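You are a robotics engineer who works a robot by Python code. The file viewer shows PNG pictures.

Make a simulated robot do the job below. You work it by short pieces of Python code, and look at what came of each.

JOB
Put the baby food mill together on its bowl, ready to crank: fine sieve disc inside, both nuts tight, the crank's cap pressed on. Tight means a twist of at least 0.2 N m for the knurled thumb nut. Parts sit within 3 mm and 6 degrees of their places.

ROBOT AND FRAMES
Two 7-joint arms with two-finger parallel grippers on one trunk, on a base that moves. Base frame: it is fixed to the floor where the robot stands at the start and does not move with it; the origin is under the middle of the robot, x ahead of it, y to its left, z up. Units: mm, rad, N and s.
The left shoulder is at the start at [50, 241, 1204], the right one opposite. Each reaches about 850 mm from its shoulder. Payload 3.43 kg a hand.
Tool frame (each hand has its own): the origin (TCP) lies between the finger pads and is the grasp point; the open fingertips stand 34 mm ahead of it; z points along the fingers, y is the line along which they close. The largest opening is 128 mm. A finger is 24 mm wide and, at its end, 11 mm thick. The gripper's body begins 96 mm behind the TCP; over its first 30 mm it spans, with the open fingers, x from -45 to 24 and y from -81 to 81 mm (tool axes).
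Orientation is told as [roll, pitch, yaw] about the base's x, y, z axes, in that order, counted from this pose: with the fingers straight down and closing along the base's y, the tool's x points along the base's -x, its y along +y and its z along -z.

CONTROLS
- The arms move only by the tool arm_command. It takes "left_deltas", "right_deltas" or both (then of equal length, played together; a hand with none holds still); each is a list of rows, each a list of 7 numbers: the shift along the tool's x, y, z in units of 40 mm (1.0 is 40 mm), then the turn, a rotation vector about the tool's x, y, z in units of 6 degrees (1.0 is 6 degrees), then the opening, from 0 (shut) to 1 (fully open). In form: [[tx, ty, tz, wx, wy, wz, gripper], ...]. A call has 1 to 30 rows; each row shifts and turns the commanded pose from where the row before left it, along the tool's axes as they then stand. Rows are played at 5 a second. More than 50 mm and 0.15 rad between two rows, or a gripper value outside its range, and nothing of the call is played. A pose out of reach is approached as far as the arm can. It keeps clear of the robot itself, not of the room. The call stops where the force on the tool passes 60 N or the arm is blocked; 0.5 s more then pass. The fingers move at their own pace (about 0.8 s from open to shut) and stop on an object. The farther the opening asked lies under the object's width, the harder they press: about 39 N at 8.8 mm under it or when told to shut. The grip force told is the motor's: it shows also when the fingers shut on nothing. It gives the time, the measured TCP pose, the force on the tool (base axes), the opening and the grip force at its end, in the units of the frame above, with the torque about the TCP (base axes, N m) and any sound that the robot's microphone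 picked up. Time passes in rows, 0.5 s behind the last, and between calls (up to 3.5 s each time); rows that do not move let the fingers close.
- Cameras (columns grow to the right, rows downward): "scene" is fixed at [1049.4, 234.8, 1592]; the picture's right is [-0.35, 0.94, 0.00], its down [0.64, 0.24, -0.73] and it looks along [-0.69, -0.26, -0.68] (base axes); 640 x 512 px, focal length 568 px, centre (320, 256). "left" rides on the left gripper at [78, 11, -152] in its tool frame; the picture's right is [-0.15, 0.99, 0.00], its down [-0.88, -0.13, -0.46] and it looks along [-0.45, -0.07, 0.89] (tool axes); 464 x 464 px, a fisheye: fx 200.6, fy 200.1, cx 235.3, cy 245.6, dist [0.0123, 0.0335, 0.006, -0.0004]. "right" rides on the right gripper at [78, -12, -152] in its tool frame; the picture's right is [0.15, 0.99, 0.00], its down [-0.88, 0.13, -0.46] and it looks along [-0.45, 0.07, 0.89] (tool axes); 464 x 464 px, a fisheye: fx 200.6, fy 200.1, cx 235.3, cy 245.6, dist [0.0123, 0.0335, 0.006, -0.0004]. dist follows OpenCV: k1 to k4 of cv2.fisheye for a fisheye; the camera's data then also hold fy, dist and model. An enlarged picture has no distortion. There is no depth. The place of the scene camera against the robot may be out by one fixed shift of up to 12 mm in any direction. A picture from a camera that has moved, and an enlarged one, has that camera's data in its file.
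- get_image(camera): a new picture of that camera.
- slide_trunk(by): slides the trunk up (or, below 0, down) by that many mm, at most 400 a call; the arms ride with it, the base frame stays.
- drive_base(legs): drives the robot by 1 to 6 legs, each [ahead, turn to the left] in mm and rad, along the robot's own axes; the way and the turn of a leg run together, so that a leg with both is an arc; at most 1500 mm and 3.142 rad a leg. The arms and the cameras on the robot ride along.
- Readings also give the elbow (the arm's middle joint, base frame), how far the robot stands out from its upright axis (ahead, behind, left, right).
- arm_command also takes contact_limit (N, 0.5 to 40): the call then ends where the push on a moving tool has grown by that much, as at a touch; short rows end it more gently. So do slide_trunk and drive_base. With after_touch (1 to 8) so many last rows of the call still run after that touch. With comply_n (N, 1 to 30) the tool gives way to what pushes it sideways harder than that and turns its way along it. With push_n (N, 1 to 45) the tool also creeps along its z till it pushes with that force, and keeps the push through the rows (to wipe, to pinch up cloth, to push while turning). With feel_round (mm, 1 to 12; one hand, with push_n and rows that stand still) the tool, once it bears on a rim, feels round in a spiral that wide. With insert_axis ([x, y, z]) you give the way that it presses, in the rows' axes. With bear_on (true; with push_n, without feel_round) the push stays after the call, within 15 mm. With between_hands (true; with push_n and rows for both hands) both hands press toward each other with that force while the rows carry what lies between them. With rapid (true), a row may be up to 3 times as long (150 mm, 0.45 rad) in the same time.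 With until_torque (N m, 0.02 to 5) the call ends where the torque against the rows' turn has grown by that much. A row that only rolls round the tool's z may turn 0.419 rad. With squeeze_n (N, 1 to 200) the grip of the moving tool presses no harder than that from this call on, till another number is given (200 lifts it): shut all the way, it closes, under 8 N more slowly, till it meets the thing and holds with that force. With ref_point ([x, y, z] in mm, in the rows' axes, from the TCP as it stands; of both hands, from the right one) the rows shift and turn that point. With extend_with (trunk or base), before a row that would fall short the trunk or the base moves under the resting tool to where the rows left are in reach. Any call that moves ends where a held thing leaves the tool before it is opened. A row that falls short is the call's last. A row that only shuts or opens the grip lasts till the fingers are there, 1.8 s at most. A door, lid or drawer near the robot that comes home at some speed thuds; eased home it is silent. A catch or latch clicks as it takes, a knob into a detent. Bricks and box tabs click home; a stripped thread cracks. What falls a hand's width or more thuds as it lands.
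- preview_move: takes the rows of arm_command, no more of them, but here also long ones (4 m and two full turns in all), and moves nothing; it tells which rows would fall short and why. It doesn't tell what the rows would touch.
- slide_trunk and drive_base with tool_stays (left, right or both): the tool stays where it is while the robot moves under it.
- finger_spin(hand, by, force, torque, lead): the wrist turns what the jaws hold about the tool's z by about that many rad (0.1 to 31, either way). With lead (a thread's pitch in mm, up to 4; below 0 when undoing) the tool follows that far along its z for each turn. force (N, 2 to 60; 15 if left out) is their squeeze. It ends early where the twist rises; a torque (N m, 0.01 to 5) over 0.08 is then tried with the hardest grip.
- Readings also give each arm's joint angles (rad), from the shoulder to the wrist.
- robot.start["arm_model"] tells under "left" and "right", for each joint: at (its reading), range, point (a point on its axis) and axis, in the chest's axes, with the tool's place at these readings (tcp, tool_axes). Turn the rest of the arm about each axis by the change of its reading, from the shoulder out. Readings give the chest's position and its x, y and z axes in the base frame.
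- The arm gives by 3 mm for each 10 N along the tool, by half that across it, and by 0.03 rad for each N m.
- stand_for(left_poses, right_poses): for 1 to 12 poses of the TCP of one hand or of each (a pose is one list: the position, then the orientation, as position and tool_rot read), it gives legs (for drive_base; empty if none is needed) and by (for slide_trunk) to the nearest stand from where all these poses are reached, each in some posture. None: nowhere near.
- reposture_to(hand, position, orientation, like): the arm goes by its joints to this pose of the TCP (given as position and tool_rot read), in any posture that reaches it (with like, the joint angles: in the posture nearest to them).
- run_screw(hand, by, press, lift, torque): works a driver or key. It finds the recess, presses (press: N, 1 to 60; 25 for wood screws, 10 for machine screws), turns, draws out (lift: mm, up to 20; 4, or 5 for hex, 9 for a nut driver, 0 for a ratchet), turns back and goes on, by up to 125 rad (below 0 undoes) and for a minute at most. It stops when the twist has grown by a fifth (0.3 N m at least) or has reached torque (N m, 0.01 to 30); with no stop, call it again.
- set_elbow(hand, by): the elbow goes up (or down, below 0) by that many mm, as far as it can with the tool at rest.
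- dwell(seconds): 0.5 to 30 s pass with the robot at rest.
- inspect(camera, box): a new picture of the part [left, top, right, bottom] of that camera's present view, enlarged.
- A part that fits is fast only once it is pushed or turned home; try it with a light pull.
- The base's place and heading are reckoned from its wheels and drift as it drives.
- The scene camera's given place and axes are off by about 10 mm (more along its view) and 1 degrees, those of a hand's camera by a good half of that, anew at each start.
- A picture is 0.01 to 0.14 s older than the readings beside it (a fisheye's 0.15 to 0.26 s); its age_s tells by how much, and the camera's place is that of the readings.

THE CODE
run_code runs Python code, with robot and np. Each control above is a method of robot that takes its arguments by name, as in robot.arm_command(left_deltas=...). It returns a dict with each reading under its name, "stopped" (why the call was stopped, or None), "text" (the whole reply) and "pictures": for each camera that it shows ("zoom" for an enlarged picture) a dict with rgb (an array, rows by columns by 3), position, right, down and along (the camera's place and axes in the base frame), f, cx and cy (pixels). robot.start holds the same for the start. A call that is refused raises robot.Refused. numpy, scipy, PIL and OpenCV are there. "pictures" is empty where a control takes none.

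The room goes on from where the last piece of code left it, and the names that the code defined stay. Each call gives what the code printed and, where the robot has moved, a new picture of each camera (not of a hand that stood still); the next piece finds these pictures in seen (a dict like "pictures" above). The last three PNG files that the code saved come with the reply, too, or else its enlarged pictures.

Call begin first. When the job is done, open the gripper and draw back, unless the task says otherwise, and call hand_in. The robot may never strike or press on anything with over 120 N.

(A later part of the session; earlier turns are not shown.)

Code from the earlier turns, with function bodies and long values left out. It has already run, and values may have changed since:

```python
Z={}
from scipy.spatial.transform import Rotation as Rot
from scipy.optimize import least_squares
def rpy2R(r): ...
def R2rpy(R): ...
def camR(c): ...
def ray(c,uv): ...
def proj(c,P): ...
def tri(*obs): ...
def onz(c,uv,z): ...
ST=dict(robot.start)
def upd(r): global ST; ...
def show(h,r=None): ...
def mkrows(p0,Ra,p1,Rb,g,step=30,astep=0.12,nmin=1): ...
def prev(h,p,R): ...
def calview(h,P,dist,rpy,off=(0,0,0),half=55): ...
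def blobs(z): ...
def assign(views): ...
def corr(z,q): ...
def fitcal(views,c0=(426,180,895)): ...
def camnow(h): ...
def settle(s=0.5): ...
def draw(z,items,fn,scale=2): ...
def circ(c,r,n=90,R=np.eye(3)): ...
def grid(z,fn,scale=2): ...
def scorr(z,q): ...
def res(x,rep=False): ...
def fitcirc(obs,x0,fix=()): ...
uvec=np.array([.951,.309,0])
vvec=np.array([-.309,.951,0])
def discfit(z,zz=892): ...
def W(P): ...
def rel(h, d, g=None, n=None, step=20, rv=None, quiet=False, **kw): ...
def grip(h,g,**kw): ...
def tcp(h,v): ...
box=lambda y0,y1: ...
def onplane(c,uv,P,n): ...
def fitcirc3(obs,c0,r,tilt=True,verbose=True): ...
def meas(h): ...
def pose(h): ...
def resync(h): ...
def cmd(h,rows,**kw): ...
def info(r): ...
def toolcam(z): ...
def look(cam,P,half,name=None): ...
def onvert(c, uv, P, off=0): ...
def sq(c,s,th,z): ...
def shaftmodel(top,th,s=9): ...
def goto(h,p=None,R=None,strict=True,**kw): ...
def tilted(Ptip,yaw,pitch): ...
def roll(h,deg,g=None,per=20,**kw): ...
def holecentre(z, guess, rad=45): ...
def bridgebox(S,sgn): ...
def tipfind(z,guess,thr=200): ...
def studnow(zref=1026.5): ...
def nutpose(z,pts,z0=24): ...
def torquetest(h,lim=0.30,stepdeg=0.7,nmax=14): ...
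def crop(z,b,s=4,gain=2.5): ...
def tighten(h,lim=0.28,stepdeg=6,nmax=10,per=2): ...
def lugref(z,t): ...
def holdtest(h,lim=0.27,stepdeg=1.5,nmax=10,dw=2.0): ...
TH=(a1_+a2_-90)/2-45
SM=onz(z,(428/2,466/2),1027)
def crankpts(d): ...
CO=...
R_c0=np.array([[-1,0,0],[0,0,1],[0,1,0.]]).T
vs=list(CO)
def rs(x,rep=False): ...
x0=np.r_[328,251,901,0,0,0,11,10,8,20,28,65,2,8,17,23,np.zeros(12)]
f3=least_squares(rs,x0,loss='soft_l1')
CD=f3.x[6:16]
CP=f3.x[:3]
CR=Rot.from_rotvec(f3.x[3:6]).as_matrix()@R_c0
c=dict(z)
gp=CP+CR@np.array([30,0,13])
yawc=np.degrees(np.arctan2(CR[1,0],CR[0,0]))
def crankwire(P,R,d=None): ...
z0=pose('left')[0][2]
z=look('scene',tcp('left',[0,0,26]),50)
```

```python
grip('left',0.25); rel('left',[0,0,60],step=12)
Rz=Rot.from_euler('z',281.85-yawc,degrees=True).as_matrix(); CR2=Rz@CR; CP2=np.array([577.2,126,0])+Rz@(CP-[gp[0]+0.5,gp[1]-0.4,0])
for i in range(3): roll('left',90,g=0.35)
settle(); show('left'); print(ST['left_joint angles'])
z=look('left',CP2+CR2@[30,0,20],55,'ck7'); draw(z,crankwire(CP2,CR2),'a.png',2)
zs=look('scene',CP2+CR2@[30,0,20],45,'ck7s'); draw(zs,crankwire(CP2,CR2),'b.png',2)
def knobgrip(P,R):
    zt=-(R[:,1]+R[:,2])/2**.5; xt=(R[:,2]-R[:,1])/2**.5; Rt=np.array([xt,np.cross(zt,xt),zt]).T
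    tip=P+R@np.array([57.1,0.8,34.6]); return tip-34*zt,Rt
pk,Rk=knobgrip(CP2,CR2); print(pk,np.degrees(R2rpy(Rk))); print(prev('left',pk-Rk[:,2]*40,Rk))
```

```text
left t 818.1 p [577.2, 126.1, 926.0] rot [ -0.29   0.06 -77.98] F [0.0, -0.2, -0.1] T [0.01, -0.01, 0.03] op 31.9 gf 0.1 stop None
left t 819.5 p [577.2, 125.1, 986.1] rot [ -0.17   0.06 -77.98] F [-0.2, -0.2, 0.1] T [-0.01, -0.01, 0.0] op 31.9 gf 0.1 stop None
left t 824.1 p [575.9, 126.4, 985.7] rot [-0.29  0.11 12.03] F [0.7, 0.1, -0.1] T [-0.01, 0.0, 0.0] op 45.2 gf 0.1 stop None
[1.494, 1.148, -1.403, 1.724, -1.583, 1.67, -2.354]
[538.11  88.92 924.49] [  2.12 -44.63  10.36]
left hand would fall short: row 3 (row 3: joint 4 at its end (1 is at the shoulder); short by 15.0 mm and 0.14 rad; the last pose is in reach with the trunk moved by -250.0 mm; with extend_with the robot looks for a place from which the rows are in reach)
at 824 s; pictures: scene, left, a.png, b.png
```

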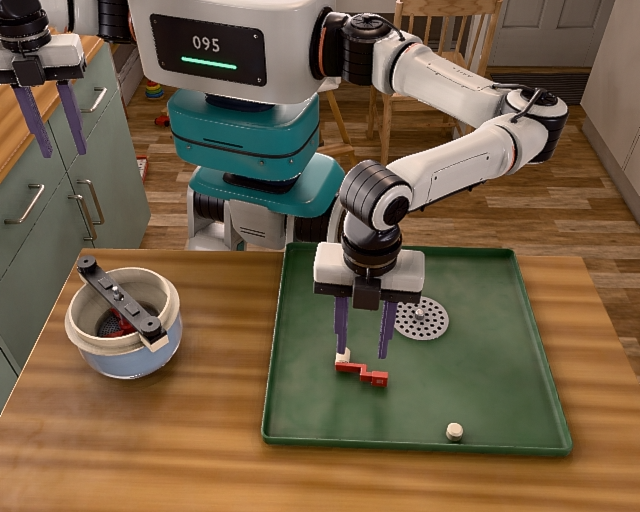

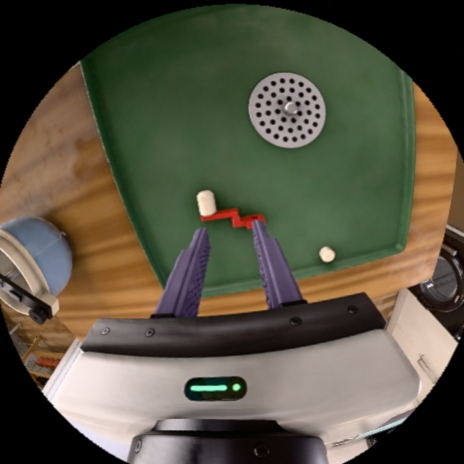

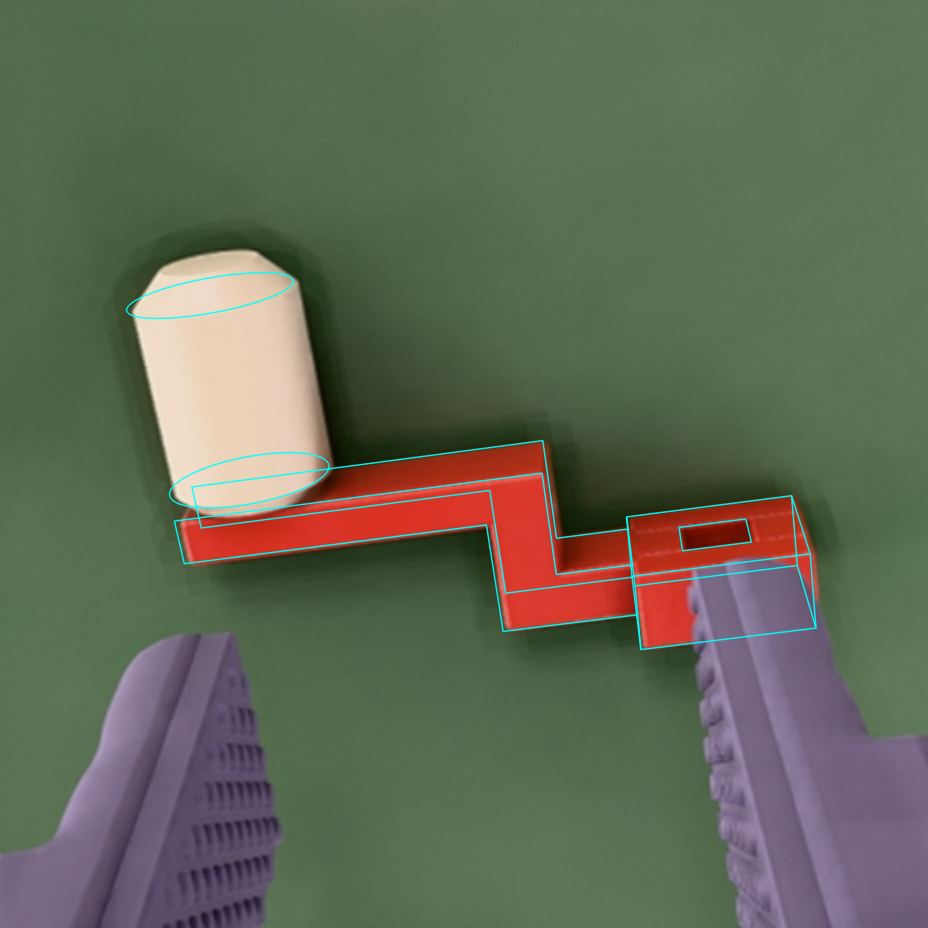

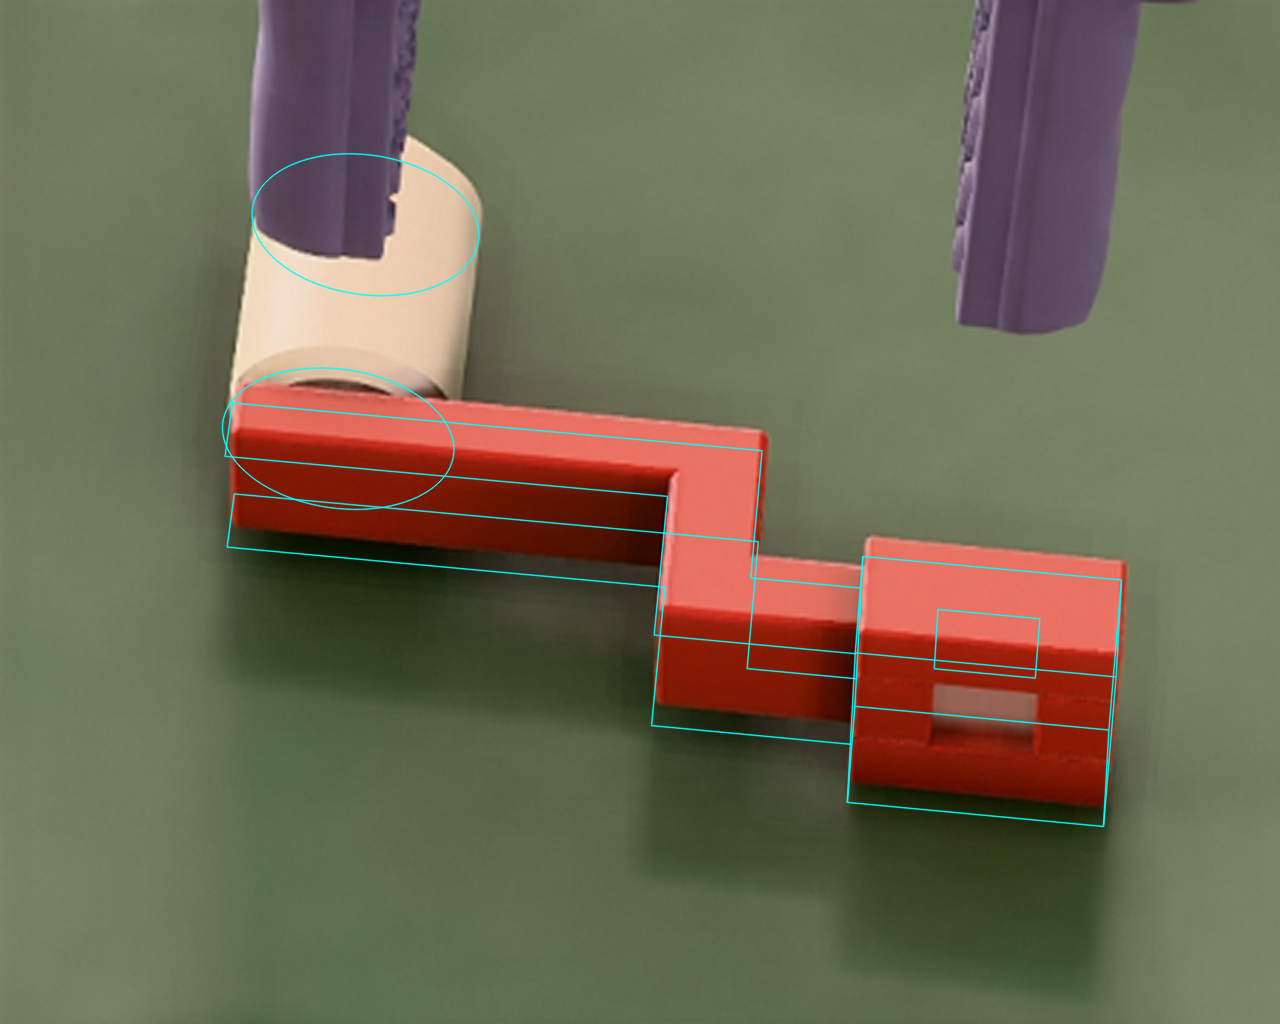

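```python
def knobgrip(P,R):
    zt=-(R[:,1]+R[:,2])/2**.5; xt=(R[:,2]-R[:,1])/2**.5; Rt=np.array([xt,np.cross(zt,xt),zt]).T
    tip=P+R@np.array([56.7,0.6,31.8]); return tip-34*zt,Rt
pk,Rk=knobgrip(CP2,CR2)
goto('left',pk+[40,8,60],Rk,g=0.26,step=15); print(ST['left_joint angles'],ST['left_elbow'])
goto('left',pk+[2,0,26],Rk,step=8); settle(); print(ST['left_joint angles'])
z=look('left',CP2+CR2@[35,0,25],55,'ck8'); draw(z,crankwire(CP2,CR2),'a.png',2)
```

```text
left t 826.2 p [581.3, 97.7, 984.0] rot [  2.12 -44.92  10.49] F [-0.2, 0.4, -0.2] T [0.01, -0.02, 0.02] op 32.8 gf 0.1 stop None
[1.292, 1.393, -1.478, 2.391, -2.51, 1.278, -1.782] [244.6, 298.4, 1180.6]
left t 828.1 p [544.1, 90.6, 950.3] rot [  2.12 -44.92  10.49] F [0.8, 0.0, 0.7] T [-0.03, 0.04, 0.01] op 32.8 gf 0.1 stop None
[1.182, 1.429, -1.546, 2.491, -2.69, 1.278, -1.658]
at 829 s; pictures: scene, left, a.png
```

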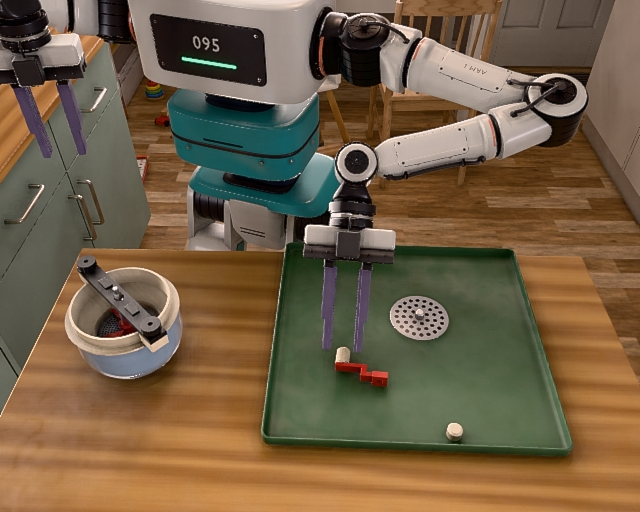

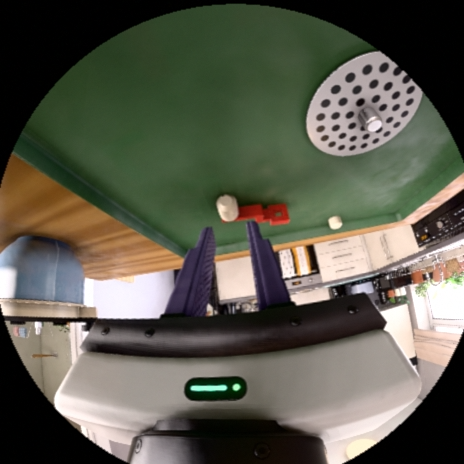

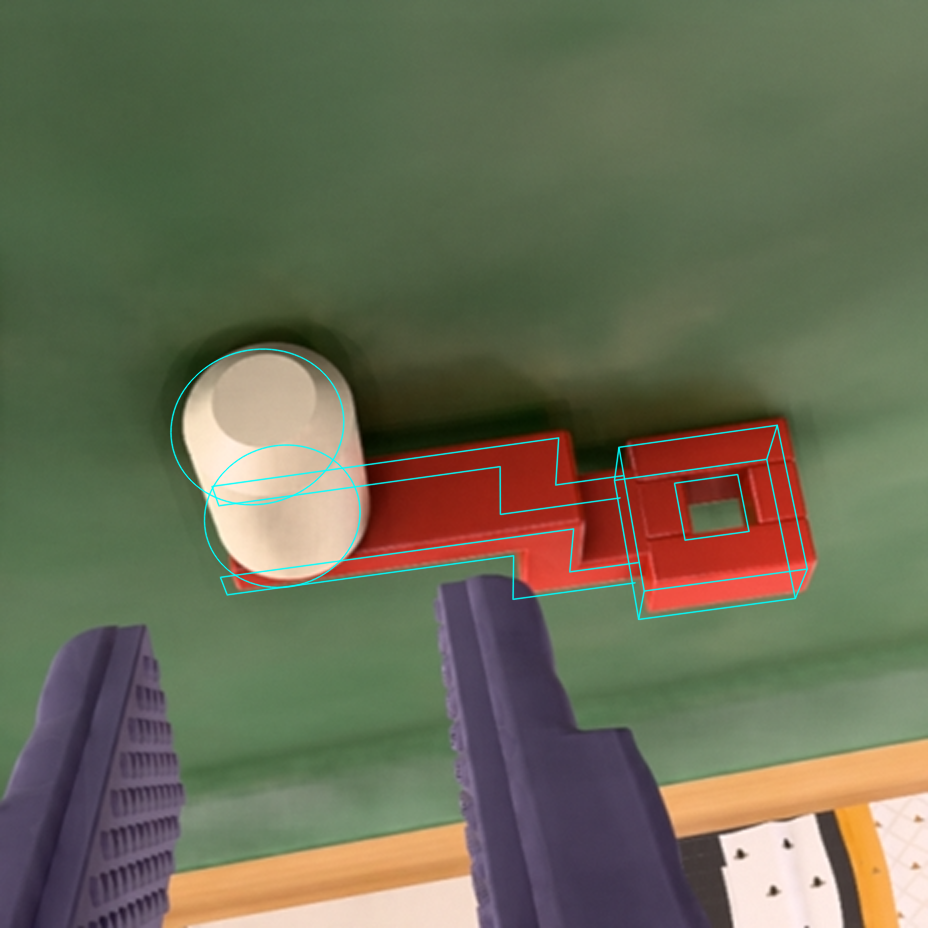

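```python
pk2=pk+Rk[:,1]*1.0+[0,0,-0.3]
r=goto('left',pk2,Rk,step=2,contact_limit=2.5); settle()
z=look('left',CP2+CR2@[35,0,25],55,'ck9'); draw(z,crankwire(CP2,CR2),'a.png',2)
zs=look('scene',CP2+CR2@[35,0,20],45,'ck9s'); grid(zs,'b.png',1)
```

```text
left t 831.7 p [540.0, 91.6, 924.2] rot [  2.06 -44.23  10.43] F [-1.1, 0.0, 0.9] T [-0.03, -0.01, 0.04] op 32.8 gf 0.2 stop None
at 832 s; pictures: scene, left, a.png, b.png
```

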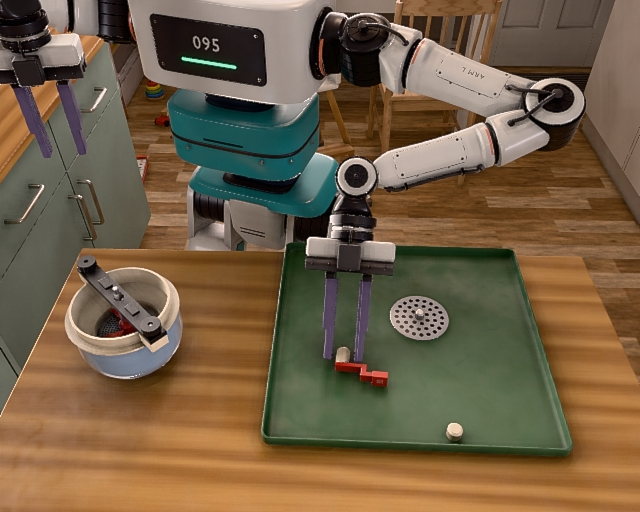

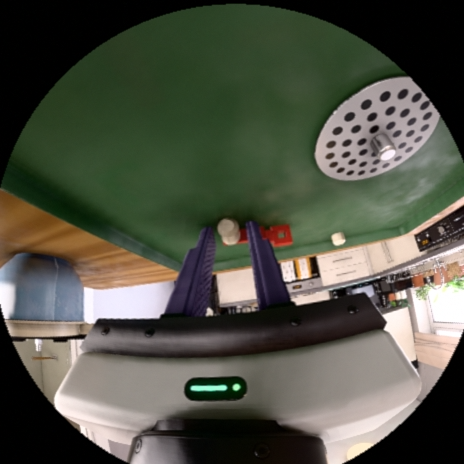

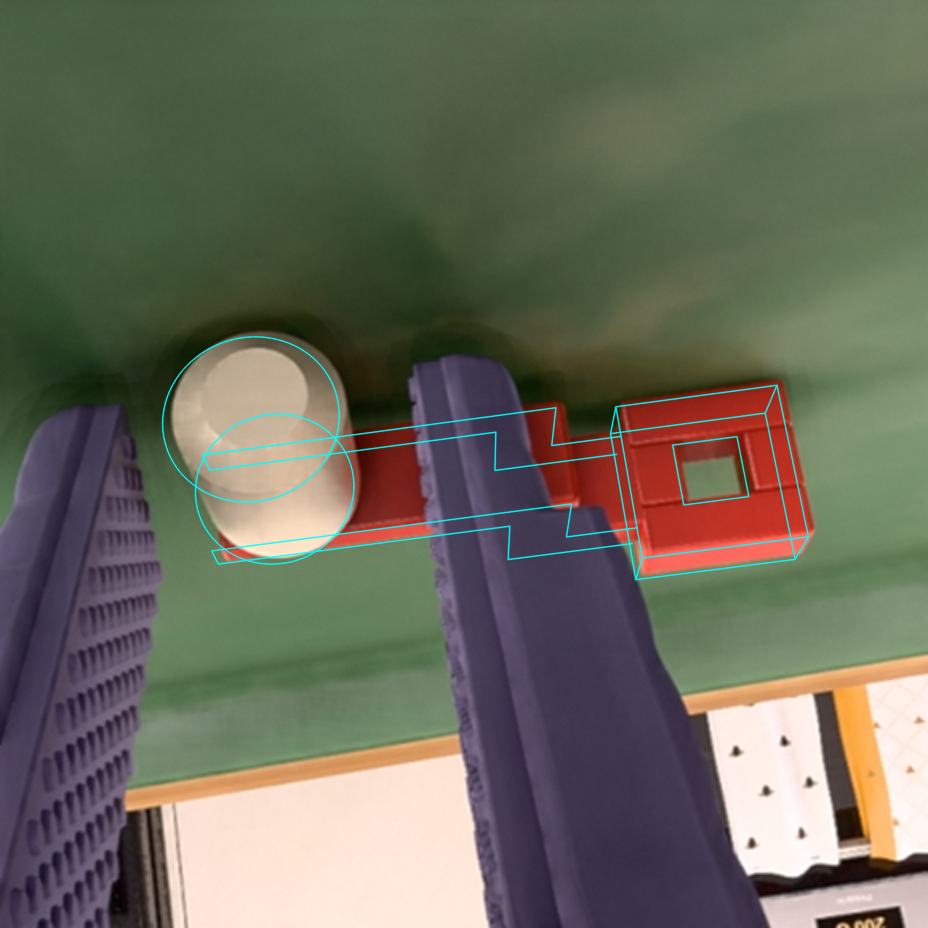

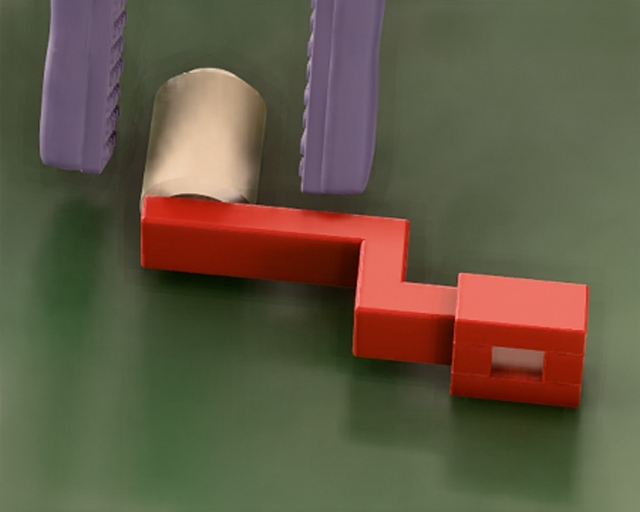

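```python
grip('left',0.0,squeeze_n=12); grip('left',0.0,squeeze_n=39); settle(); show('left')
rel('left',[6,1,20],step=4); rel('left',[45,10,45],step=12); settle(); show('left')
pl,Rl=pose('left')
GP=Rk.T@(CP2+Rk[:,1]*1.0+[0,0,-0.7]-pk2); GRc=Rk.T@CR2   # crank in tool axes, first guess
z=look('left',tcp('left',GP+GRc@[30,0,20]),55,'ck10'); draw(toolcam(z),crankwire(GP,GRc),'a.png',2)
zs=look('scene',tcp('left',GP+GRc@[30,0,20]),45,'ck10s'); draw(zs,crankwire(pl+Rl@GP,Rl@GRc),'b.png',2); print(GP,GRc)
```

```text
left t 833.9 p [540.2, 91.4, 924.6] rot [  2.06 -44.35  10.43] F [0.4, -0.4, -0.5] T [0.01, -0.04, 0.0] op 19.0 gf 9.6 stop None
left t 834.6 p [540.2, 91.4, 924.6] rot [  2.06 -44.35  10.43] F [0.0, -0.4, 0.0] T [0.0, 0.0, 0.02] op 18.6 gf 32.5 stop None
left t 835.1 p [540.2, 91.4, 924.6] rot [  2.06 -44.35  10.43] F [0.0, -0.1, -0.5] T [-0.02, 0.0, -0.01] op 18.6 gf 33.5 stop None
left t 836.6 p [547.0, 91.0, 944.3] rot [  2.06 -44.23  10.37] F [0.3, 0.5, 0.2] T [0.0, 0.04, -0.04] op 18.6 gf 33.5 stop None
left t 838.2 p [590.6, 101.5, 989.6] rot [  2.06 -44.23  10.37] F [0.4, 1.0, 0.0] T [0.0, -0.01, -0.01] op 18.6 gf 32.9 stop None
left t 838.7 p [590.4, 101.5, 989.4] rot [  2.06 -44.35  10.43] F [-0.1, 0.1, 0.0] T [-0.02, 0.01, 0.05] op 18.6 gf 32.7 stop None
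[-21.78  56.69  57.19] [[-0.   -0.71  0.71]
 [-1.    0.   -0.  ]
 [ 0.   -0.71 -0.71]]
at 839 s; pictures: scene, left, a.png, b.png
```

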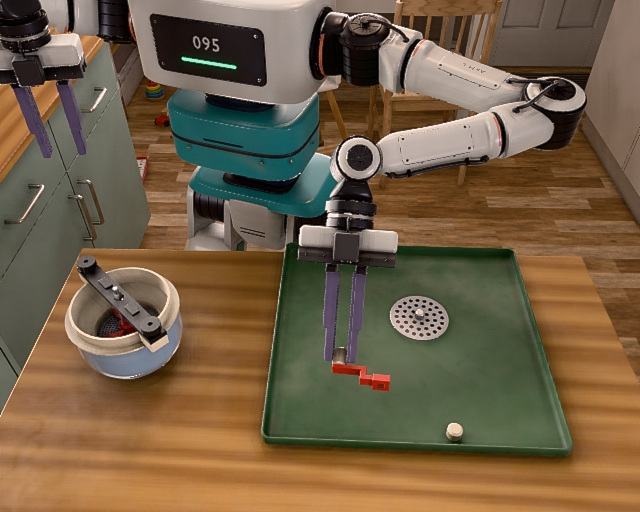

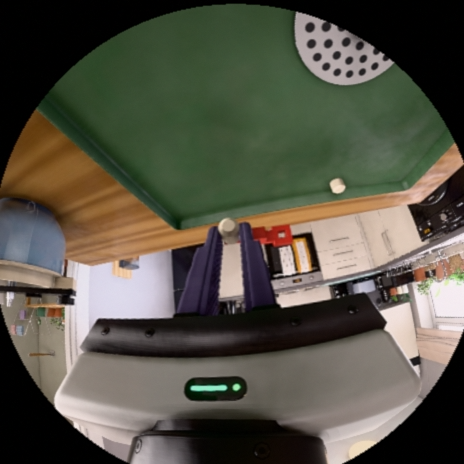

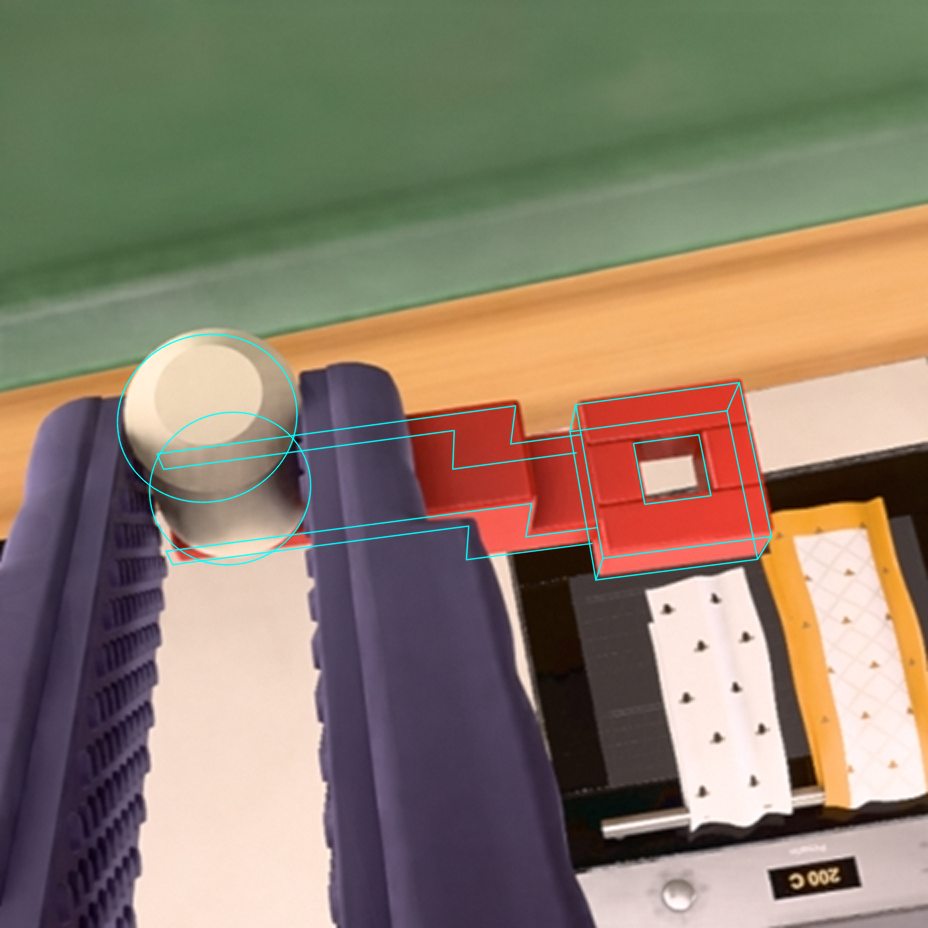

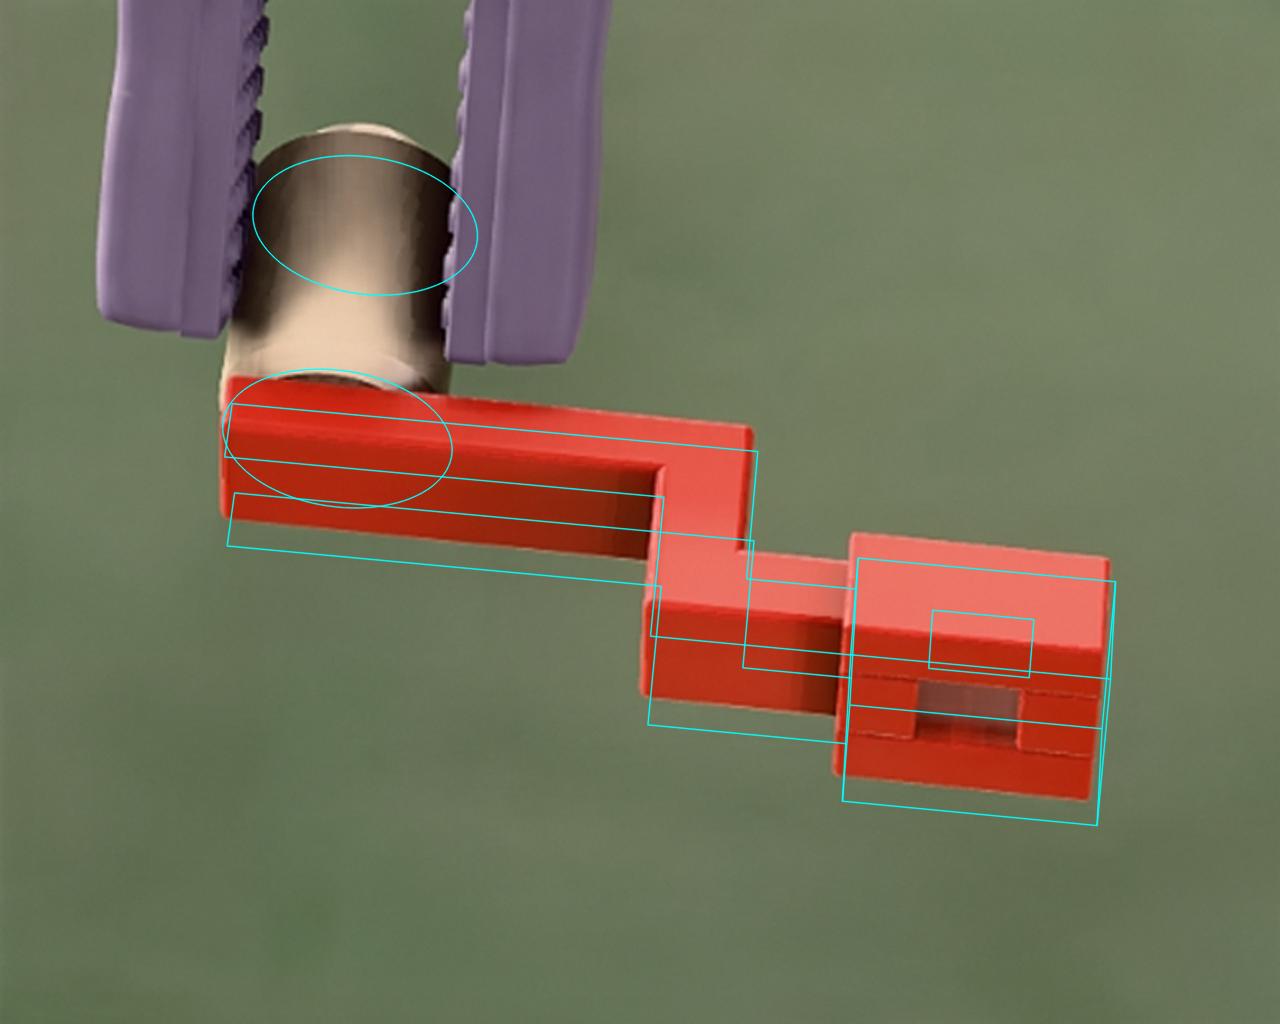

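```python
GP=GP+np.array([0.25,0.35,0])
def toolfor(P,xaz):
    Rc=Rot.from_euler('z',xaz,degrees=True).as_matrix(); Rt=Rc@GRc.T; return np.array(P)-Rt@GP,Rt
rel('left',[30,-20,80],step=15)
roll('left',-90,per=15); roll('left',-90,per=15); show('left'); print(ST['left_joint angles'])
pR=SM+150*np.array([np.cos(np.radians(282)),np.sin(np.radians(282)),0]); pR[2]=1060
print(prev('right',pR,[0,-50,102]))
goto('right',[620,-420,1120],[0,-25,70],g=0.7); goto('right',pR,[0,-50,102],step=15); print(ST['right_joint angles'],ST['right_elbow'])
pt,Rt=toolfor([SM[0],SM[1],1060],TH+90); print(pt,np.degrees(R2rpy(Rt))); print(prev('left',pt,Rt))
```

```text
left t 840.4 p [621.5, 82.5, 1069.9] rot [  2.06 -44.23  10.37] F [-0.5, 0.9, -0.3] T [0.0, -0.01, 0.03] op 18.6 gf 33.0 stop None
left t 843.8 p [621.4, 82.8, 1068.6] rot [  -1.89   44.69 -169.25] F [-0.7, 0.3, -0.4] T [0.0, 0.03, 0.01] op 18.6 gf 33.7 stop None
[1.157, 1.197, -0.962, 2.267, -2.279, 1.553, 1.138]
every row is in reach
right t 845.7 p [619.5, -420.2, 1120.5] rot [  0.   -24.87  69.84] F [1.0, 0.0, -0.1] T [0.01, 0.0, 0.01] op 90.3 gf 0.0 stop None
right t 847.6 p [677.7, -359.1, 1061.8] rot [  0.   -50.02 101.99] F [0.7, 0.4, -0.9] T [0.0, 0.02, -0.01] op 90.3 gf 0.0 stop None
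[1.375, 0.562, -1.11, 1.045, 2.093, -1.562, -1.281] [436.9, -633.3, 1154.0]
[ 609.43 -159.63 1115.67] [   0.     45.   -168.15]
every row is in reach
at 848 s; pictures: scene, right, left
```

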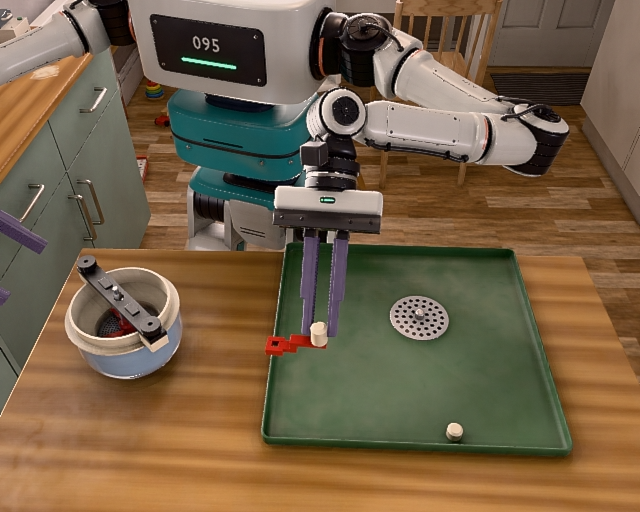

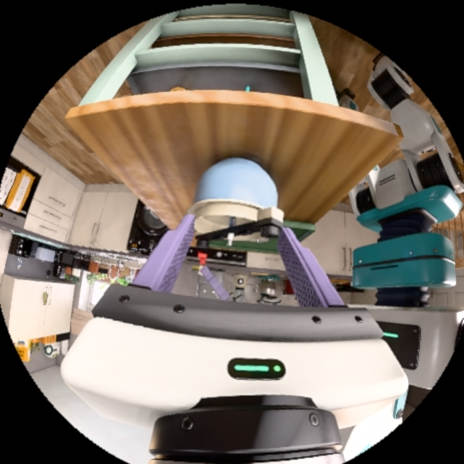

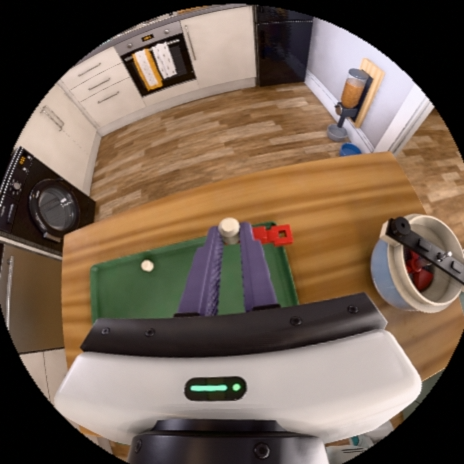

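```python
rel('left',[0,0,48],step=15)
goto('left',pt,Rt,step=20); print(ST['left_joint angles'],ST['left_elbow'])
pt,Rt=toolfor([SM[0],SM[1],1035],TH+90)
goto('left',pt,Rt,step=5,contact_limit=3); settle()
def crankviews(half=22):
    pl,Rl=pose('left'); P=pl+Rl@GP
    z=look('left',P+[0,0,2],half,'cv_l'); draw(toolcam(z),crankwire(GP,GRc),'a.png',2)
    z=look('right',(P+SM)/2,half+6,'cv_r'); draw(z,[np.array([SM-[0,0,18],SM+[0,0,25]])],'b.png',2)
    z=look('scene',(P+SM)/2,half+8,'cv_s'); grid(z,'c.png',1); print('crank origin',P)
crankviews()
```

```text
left t 848.8 p [620.3, 81.5, 1118.0] rot [  -2.06   44.23 -169.71] F [0.1, -0.8, -0.3] T [-0.03, 0.02, 0.02] op 18.6 gf 33.0 stop None
left t 851.9 p [608.6, -159.9, 1116.1] rot [  -0.23   44.86 -168.28] F [-0.1, 1.0, 0.6] T [0.01, -0.02, -0.01] op 18.6 gf 33.2 stop None
[1.854, 0.419, -1.559, 2.063, -2.046, 1.763, 1.782] [450.9, 105.6, 1279.4]
left t 853.4 p [609.8, -158.9, 1091.9] rot [  -0.11   44.86 -168.28] F [0.2, -0.1, -0.6] T [-0.01, -0.02, 0.04] op 18.6 gf 33.0 stop None
crank origin [ 645.87 -210.09 1035.27]
at 854 s; pictures: scene, left, a.png, b.png, c.png
```

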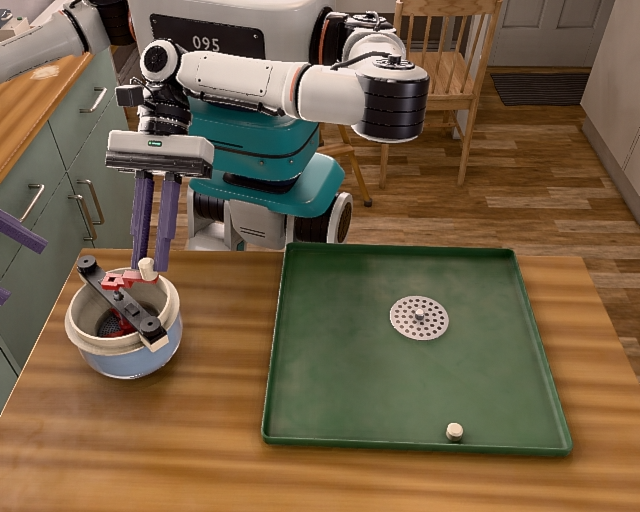

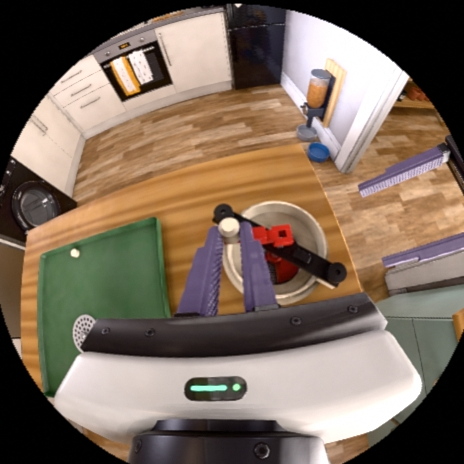

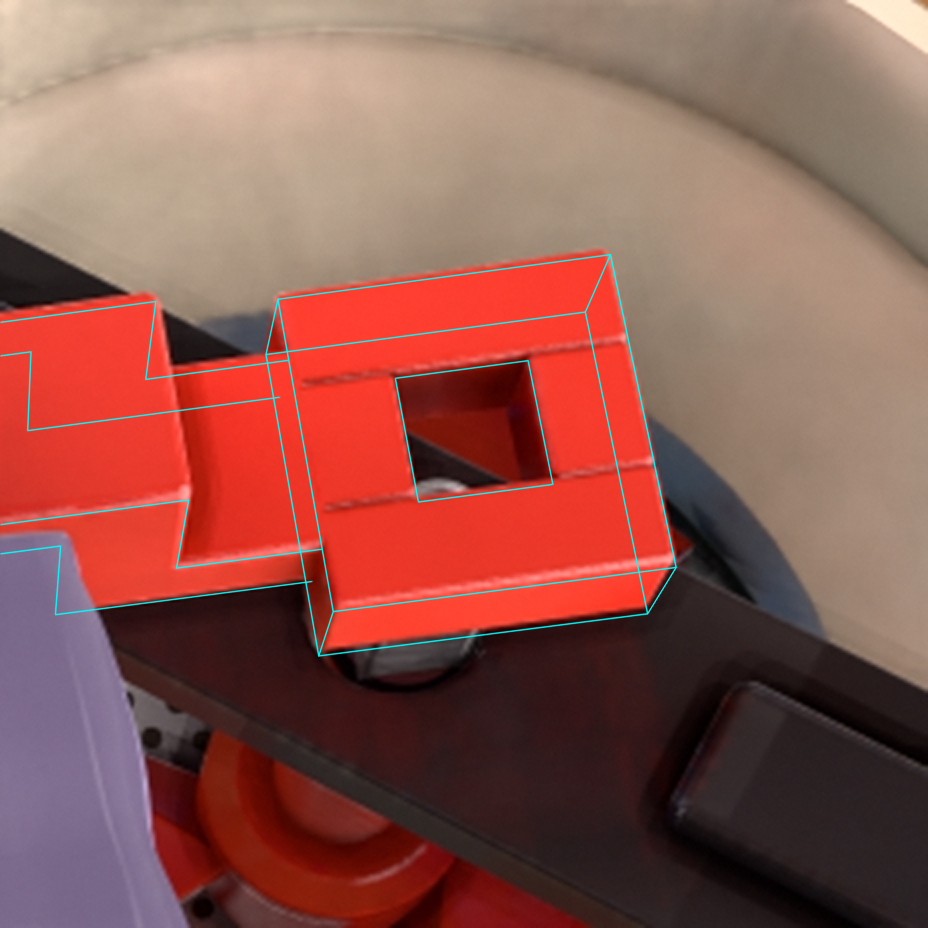

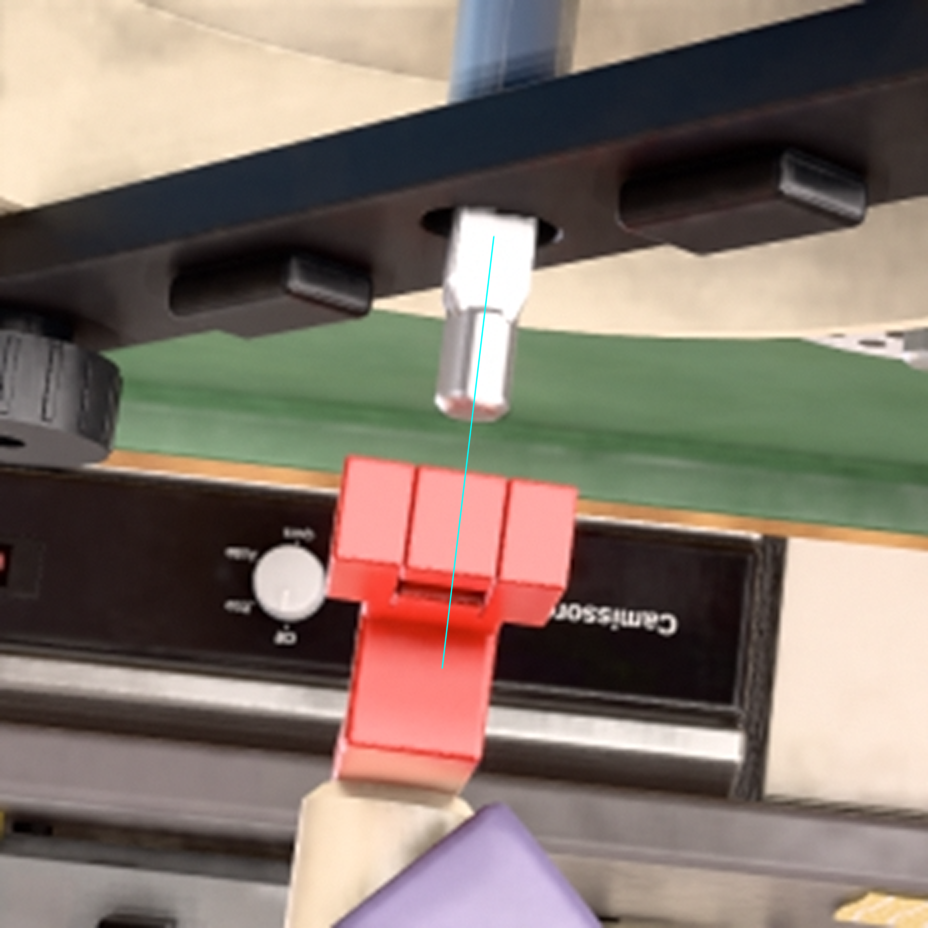

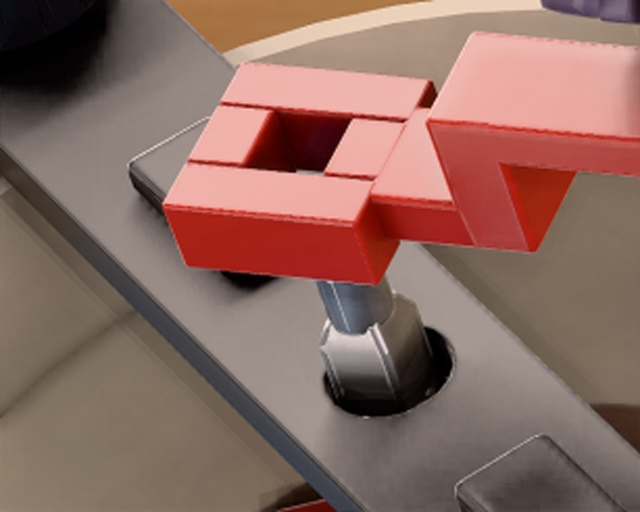

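```python
def across(cam,a,b):
    s_=onvert(cam,b,SM); h_=onvert(cam,a,s_); n=cam['position']-s_; n[2]=0; n/=np.linalg.norm(n); t=np.array([-n[1],n[0],0]); return t[:2],(h_-s_)@t,h_[2]-s_[2]
t1,o1,dz1=across(Z['cv_r'],(443/2,596/2),(472/2,408/2)); t2,o2,dz2=across(Z['cv_s'],(297,142),(355,298)); print(t1,o1,dz1,t2,o2,dz2)
print('hole minus shaft',np.linalg.solve(np.array([t1,t2]),[o1,o2]))
pl,Rl=pose('left'); print(tri((Z['cv_r'],(443/2,596/2)),(Z['cv_l'],(474/2,429/2)))); print(onz(Z['cv_l'],(440/2,478/2),1026.3)-SM)
# roll of the socket seen from the right camera
c=Z['cv_r']; P0=pl+Rl@GP; Xc=Rl@GRc[:,0]
e=[onplane(c,np.array(u)/2,P0-11*Xc,Xc) for u in[(347,455),(578,487),(330,560),(565,590)]]; print(np.array(e)-P0)
```

```text
[0.97 0.26] 0.615966723936879 18.654894791718107 [-0.73  0.68] -0.20095238398570817 24.449714564597116
hole minus shaft [0.56 0.3 ]
(array([ 646.16, -210.15, 1044.92]), array([0.41, 0.41]))
[ 3.22 -0.03 -0.7 ]
[[ 13.65  -8.38  -0.4 ]
 [ -7.65 -12.84  -0.21]
 [ 13.98  -8.31   9.63]
 [ -7.52 -12.82   9.63]]
at 854 s; pictures: none, as the robot has not moved
```

```python
show('left'); show('right')
import inspect as _i
crankviews()
```

```text
left t 853.9 p [609.7, -159.0, 1092.0] rot [  -0.11   44.81 -168.34] F [-0.9, 0.7, 0.4] T [0.0, 0.02, -0.03] op 18.6 gf 33.5 stop None
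right t 853.9 p [676.3, -358.1, 1059.6] rot [ -0.06 -49.9  101.93] F [0.6, -0.8, 0.4] T [0.03, 0.03, -0.01] op 90.3 gf 0.0 stop None
crank origin [ 645.87 -210.09 1035.27]
at 854 s; pictures: a.png, b.png, c.png
```

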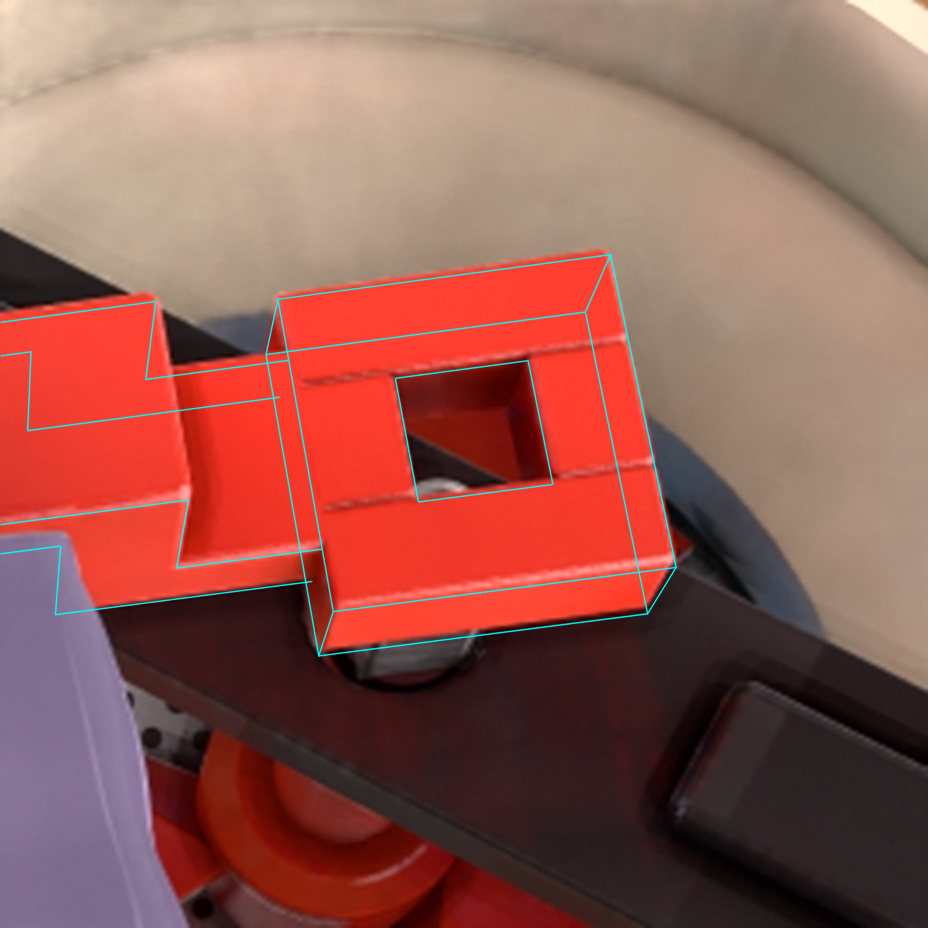

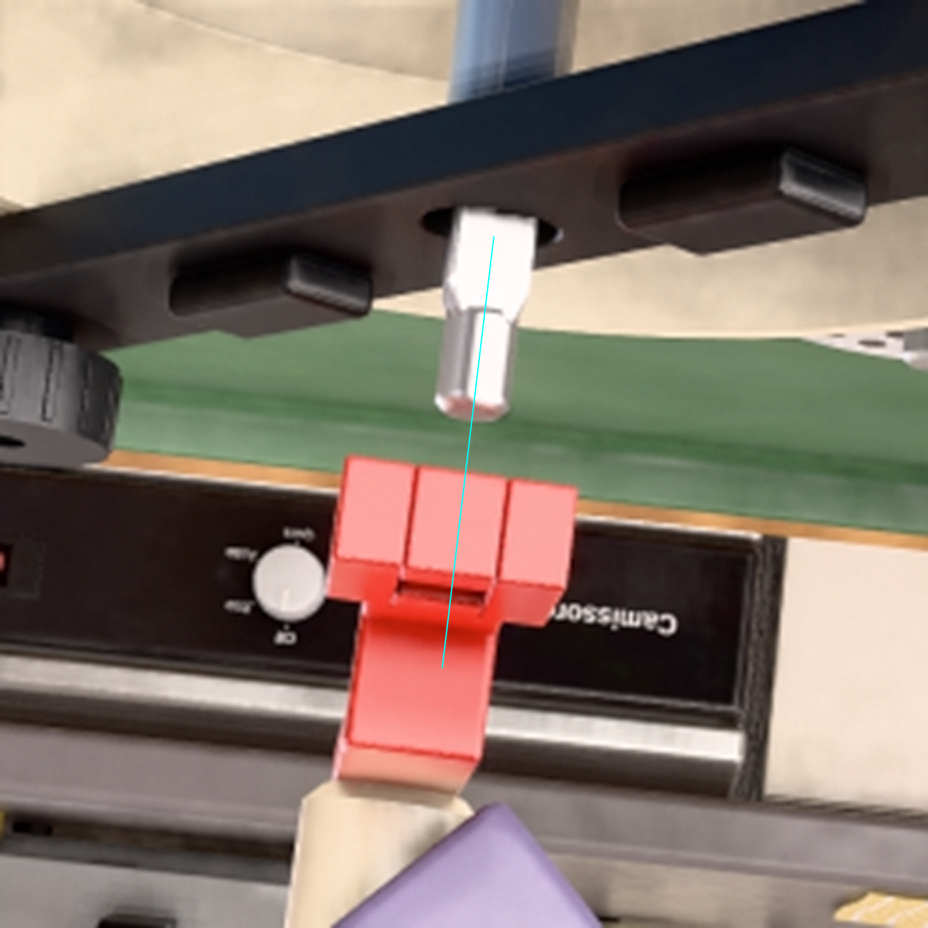

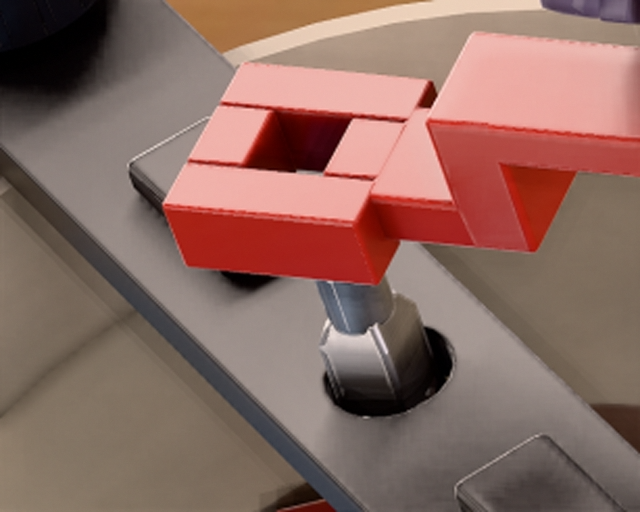

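```python
r=rel('left',[-0.4,-0.25,-5],step=2,contact_limit=3); info(r)
r=rel('left',[0,0,-8],step=0.8,contact_limit=2.5); info(r)
settle(); show('left')
crankviews()
```

```text
left t 854.8 p [610.1, -160.2, 1087.6] rot [  -0.23   44.81 -168.34] F [-0.6, 0.2, -0.2] T [0.02, 0.0, 0.02] op 18.6 gf 33.1 stop None
["left joints allow a turn about the tool's z of: [5.061, -1.396]"]
left t 857.0 p [608.8, -159.7, 1078.1] rot [  -0.11   44.81 -168.34] F [-0.2, -0.2, 0.5] T [-0.01, 0.04, -0.02] op 18.6 gf 32.9 stop None
["left joints allow a turn about the tool's z of: [5.061, -1.396]"]
left t 857.5 p [608.7, -159.8, 1078.2] rot [  -0.11   44.81 -168.34] F [-0.8, 0.1, 0.2] T [0.01, -0.01, 0.0] op 18.6 gf 32.9 stop None
crank origin [ 645.47 -210.42 1022.54]
at 858 s; pictures: scene, left, a.png, b.png, c.png
```

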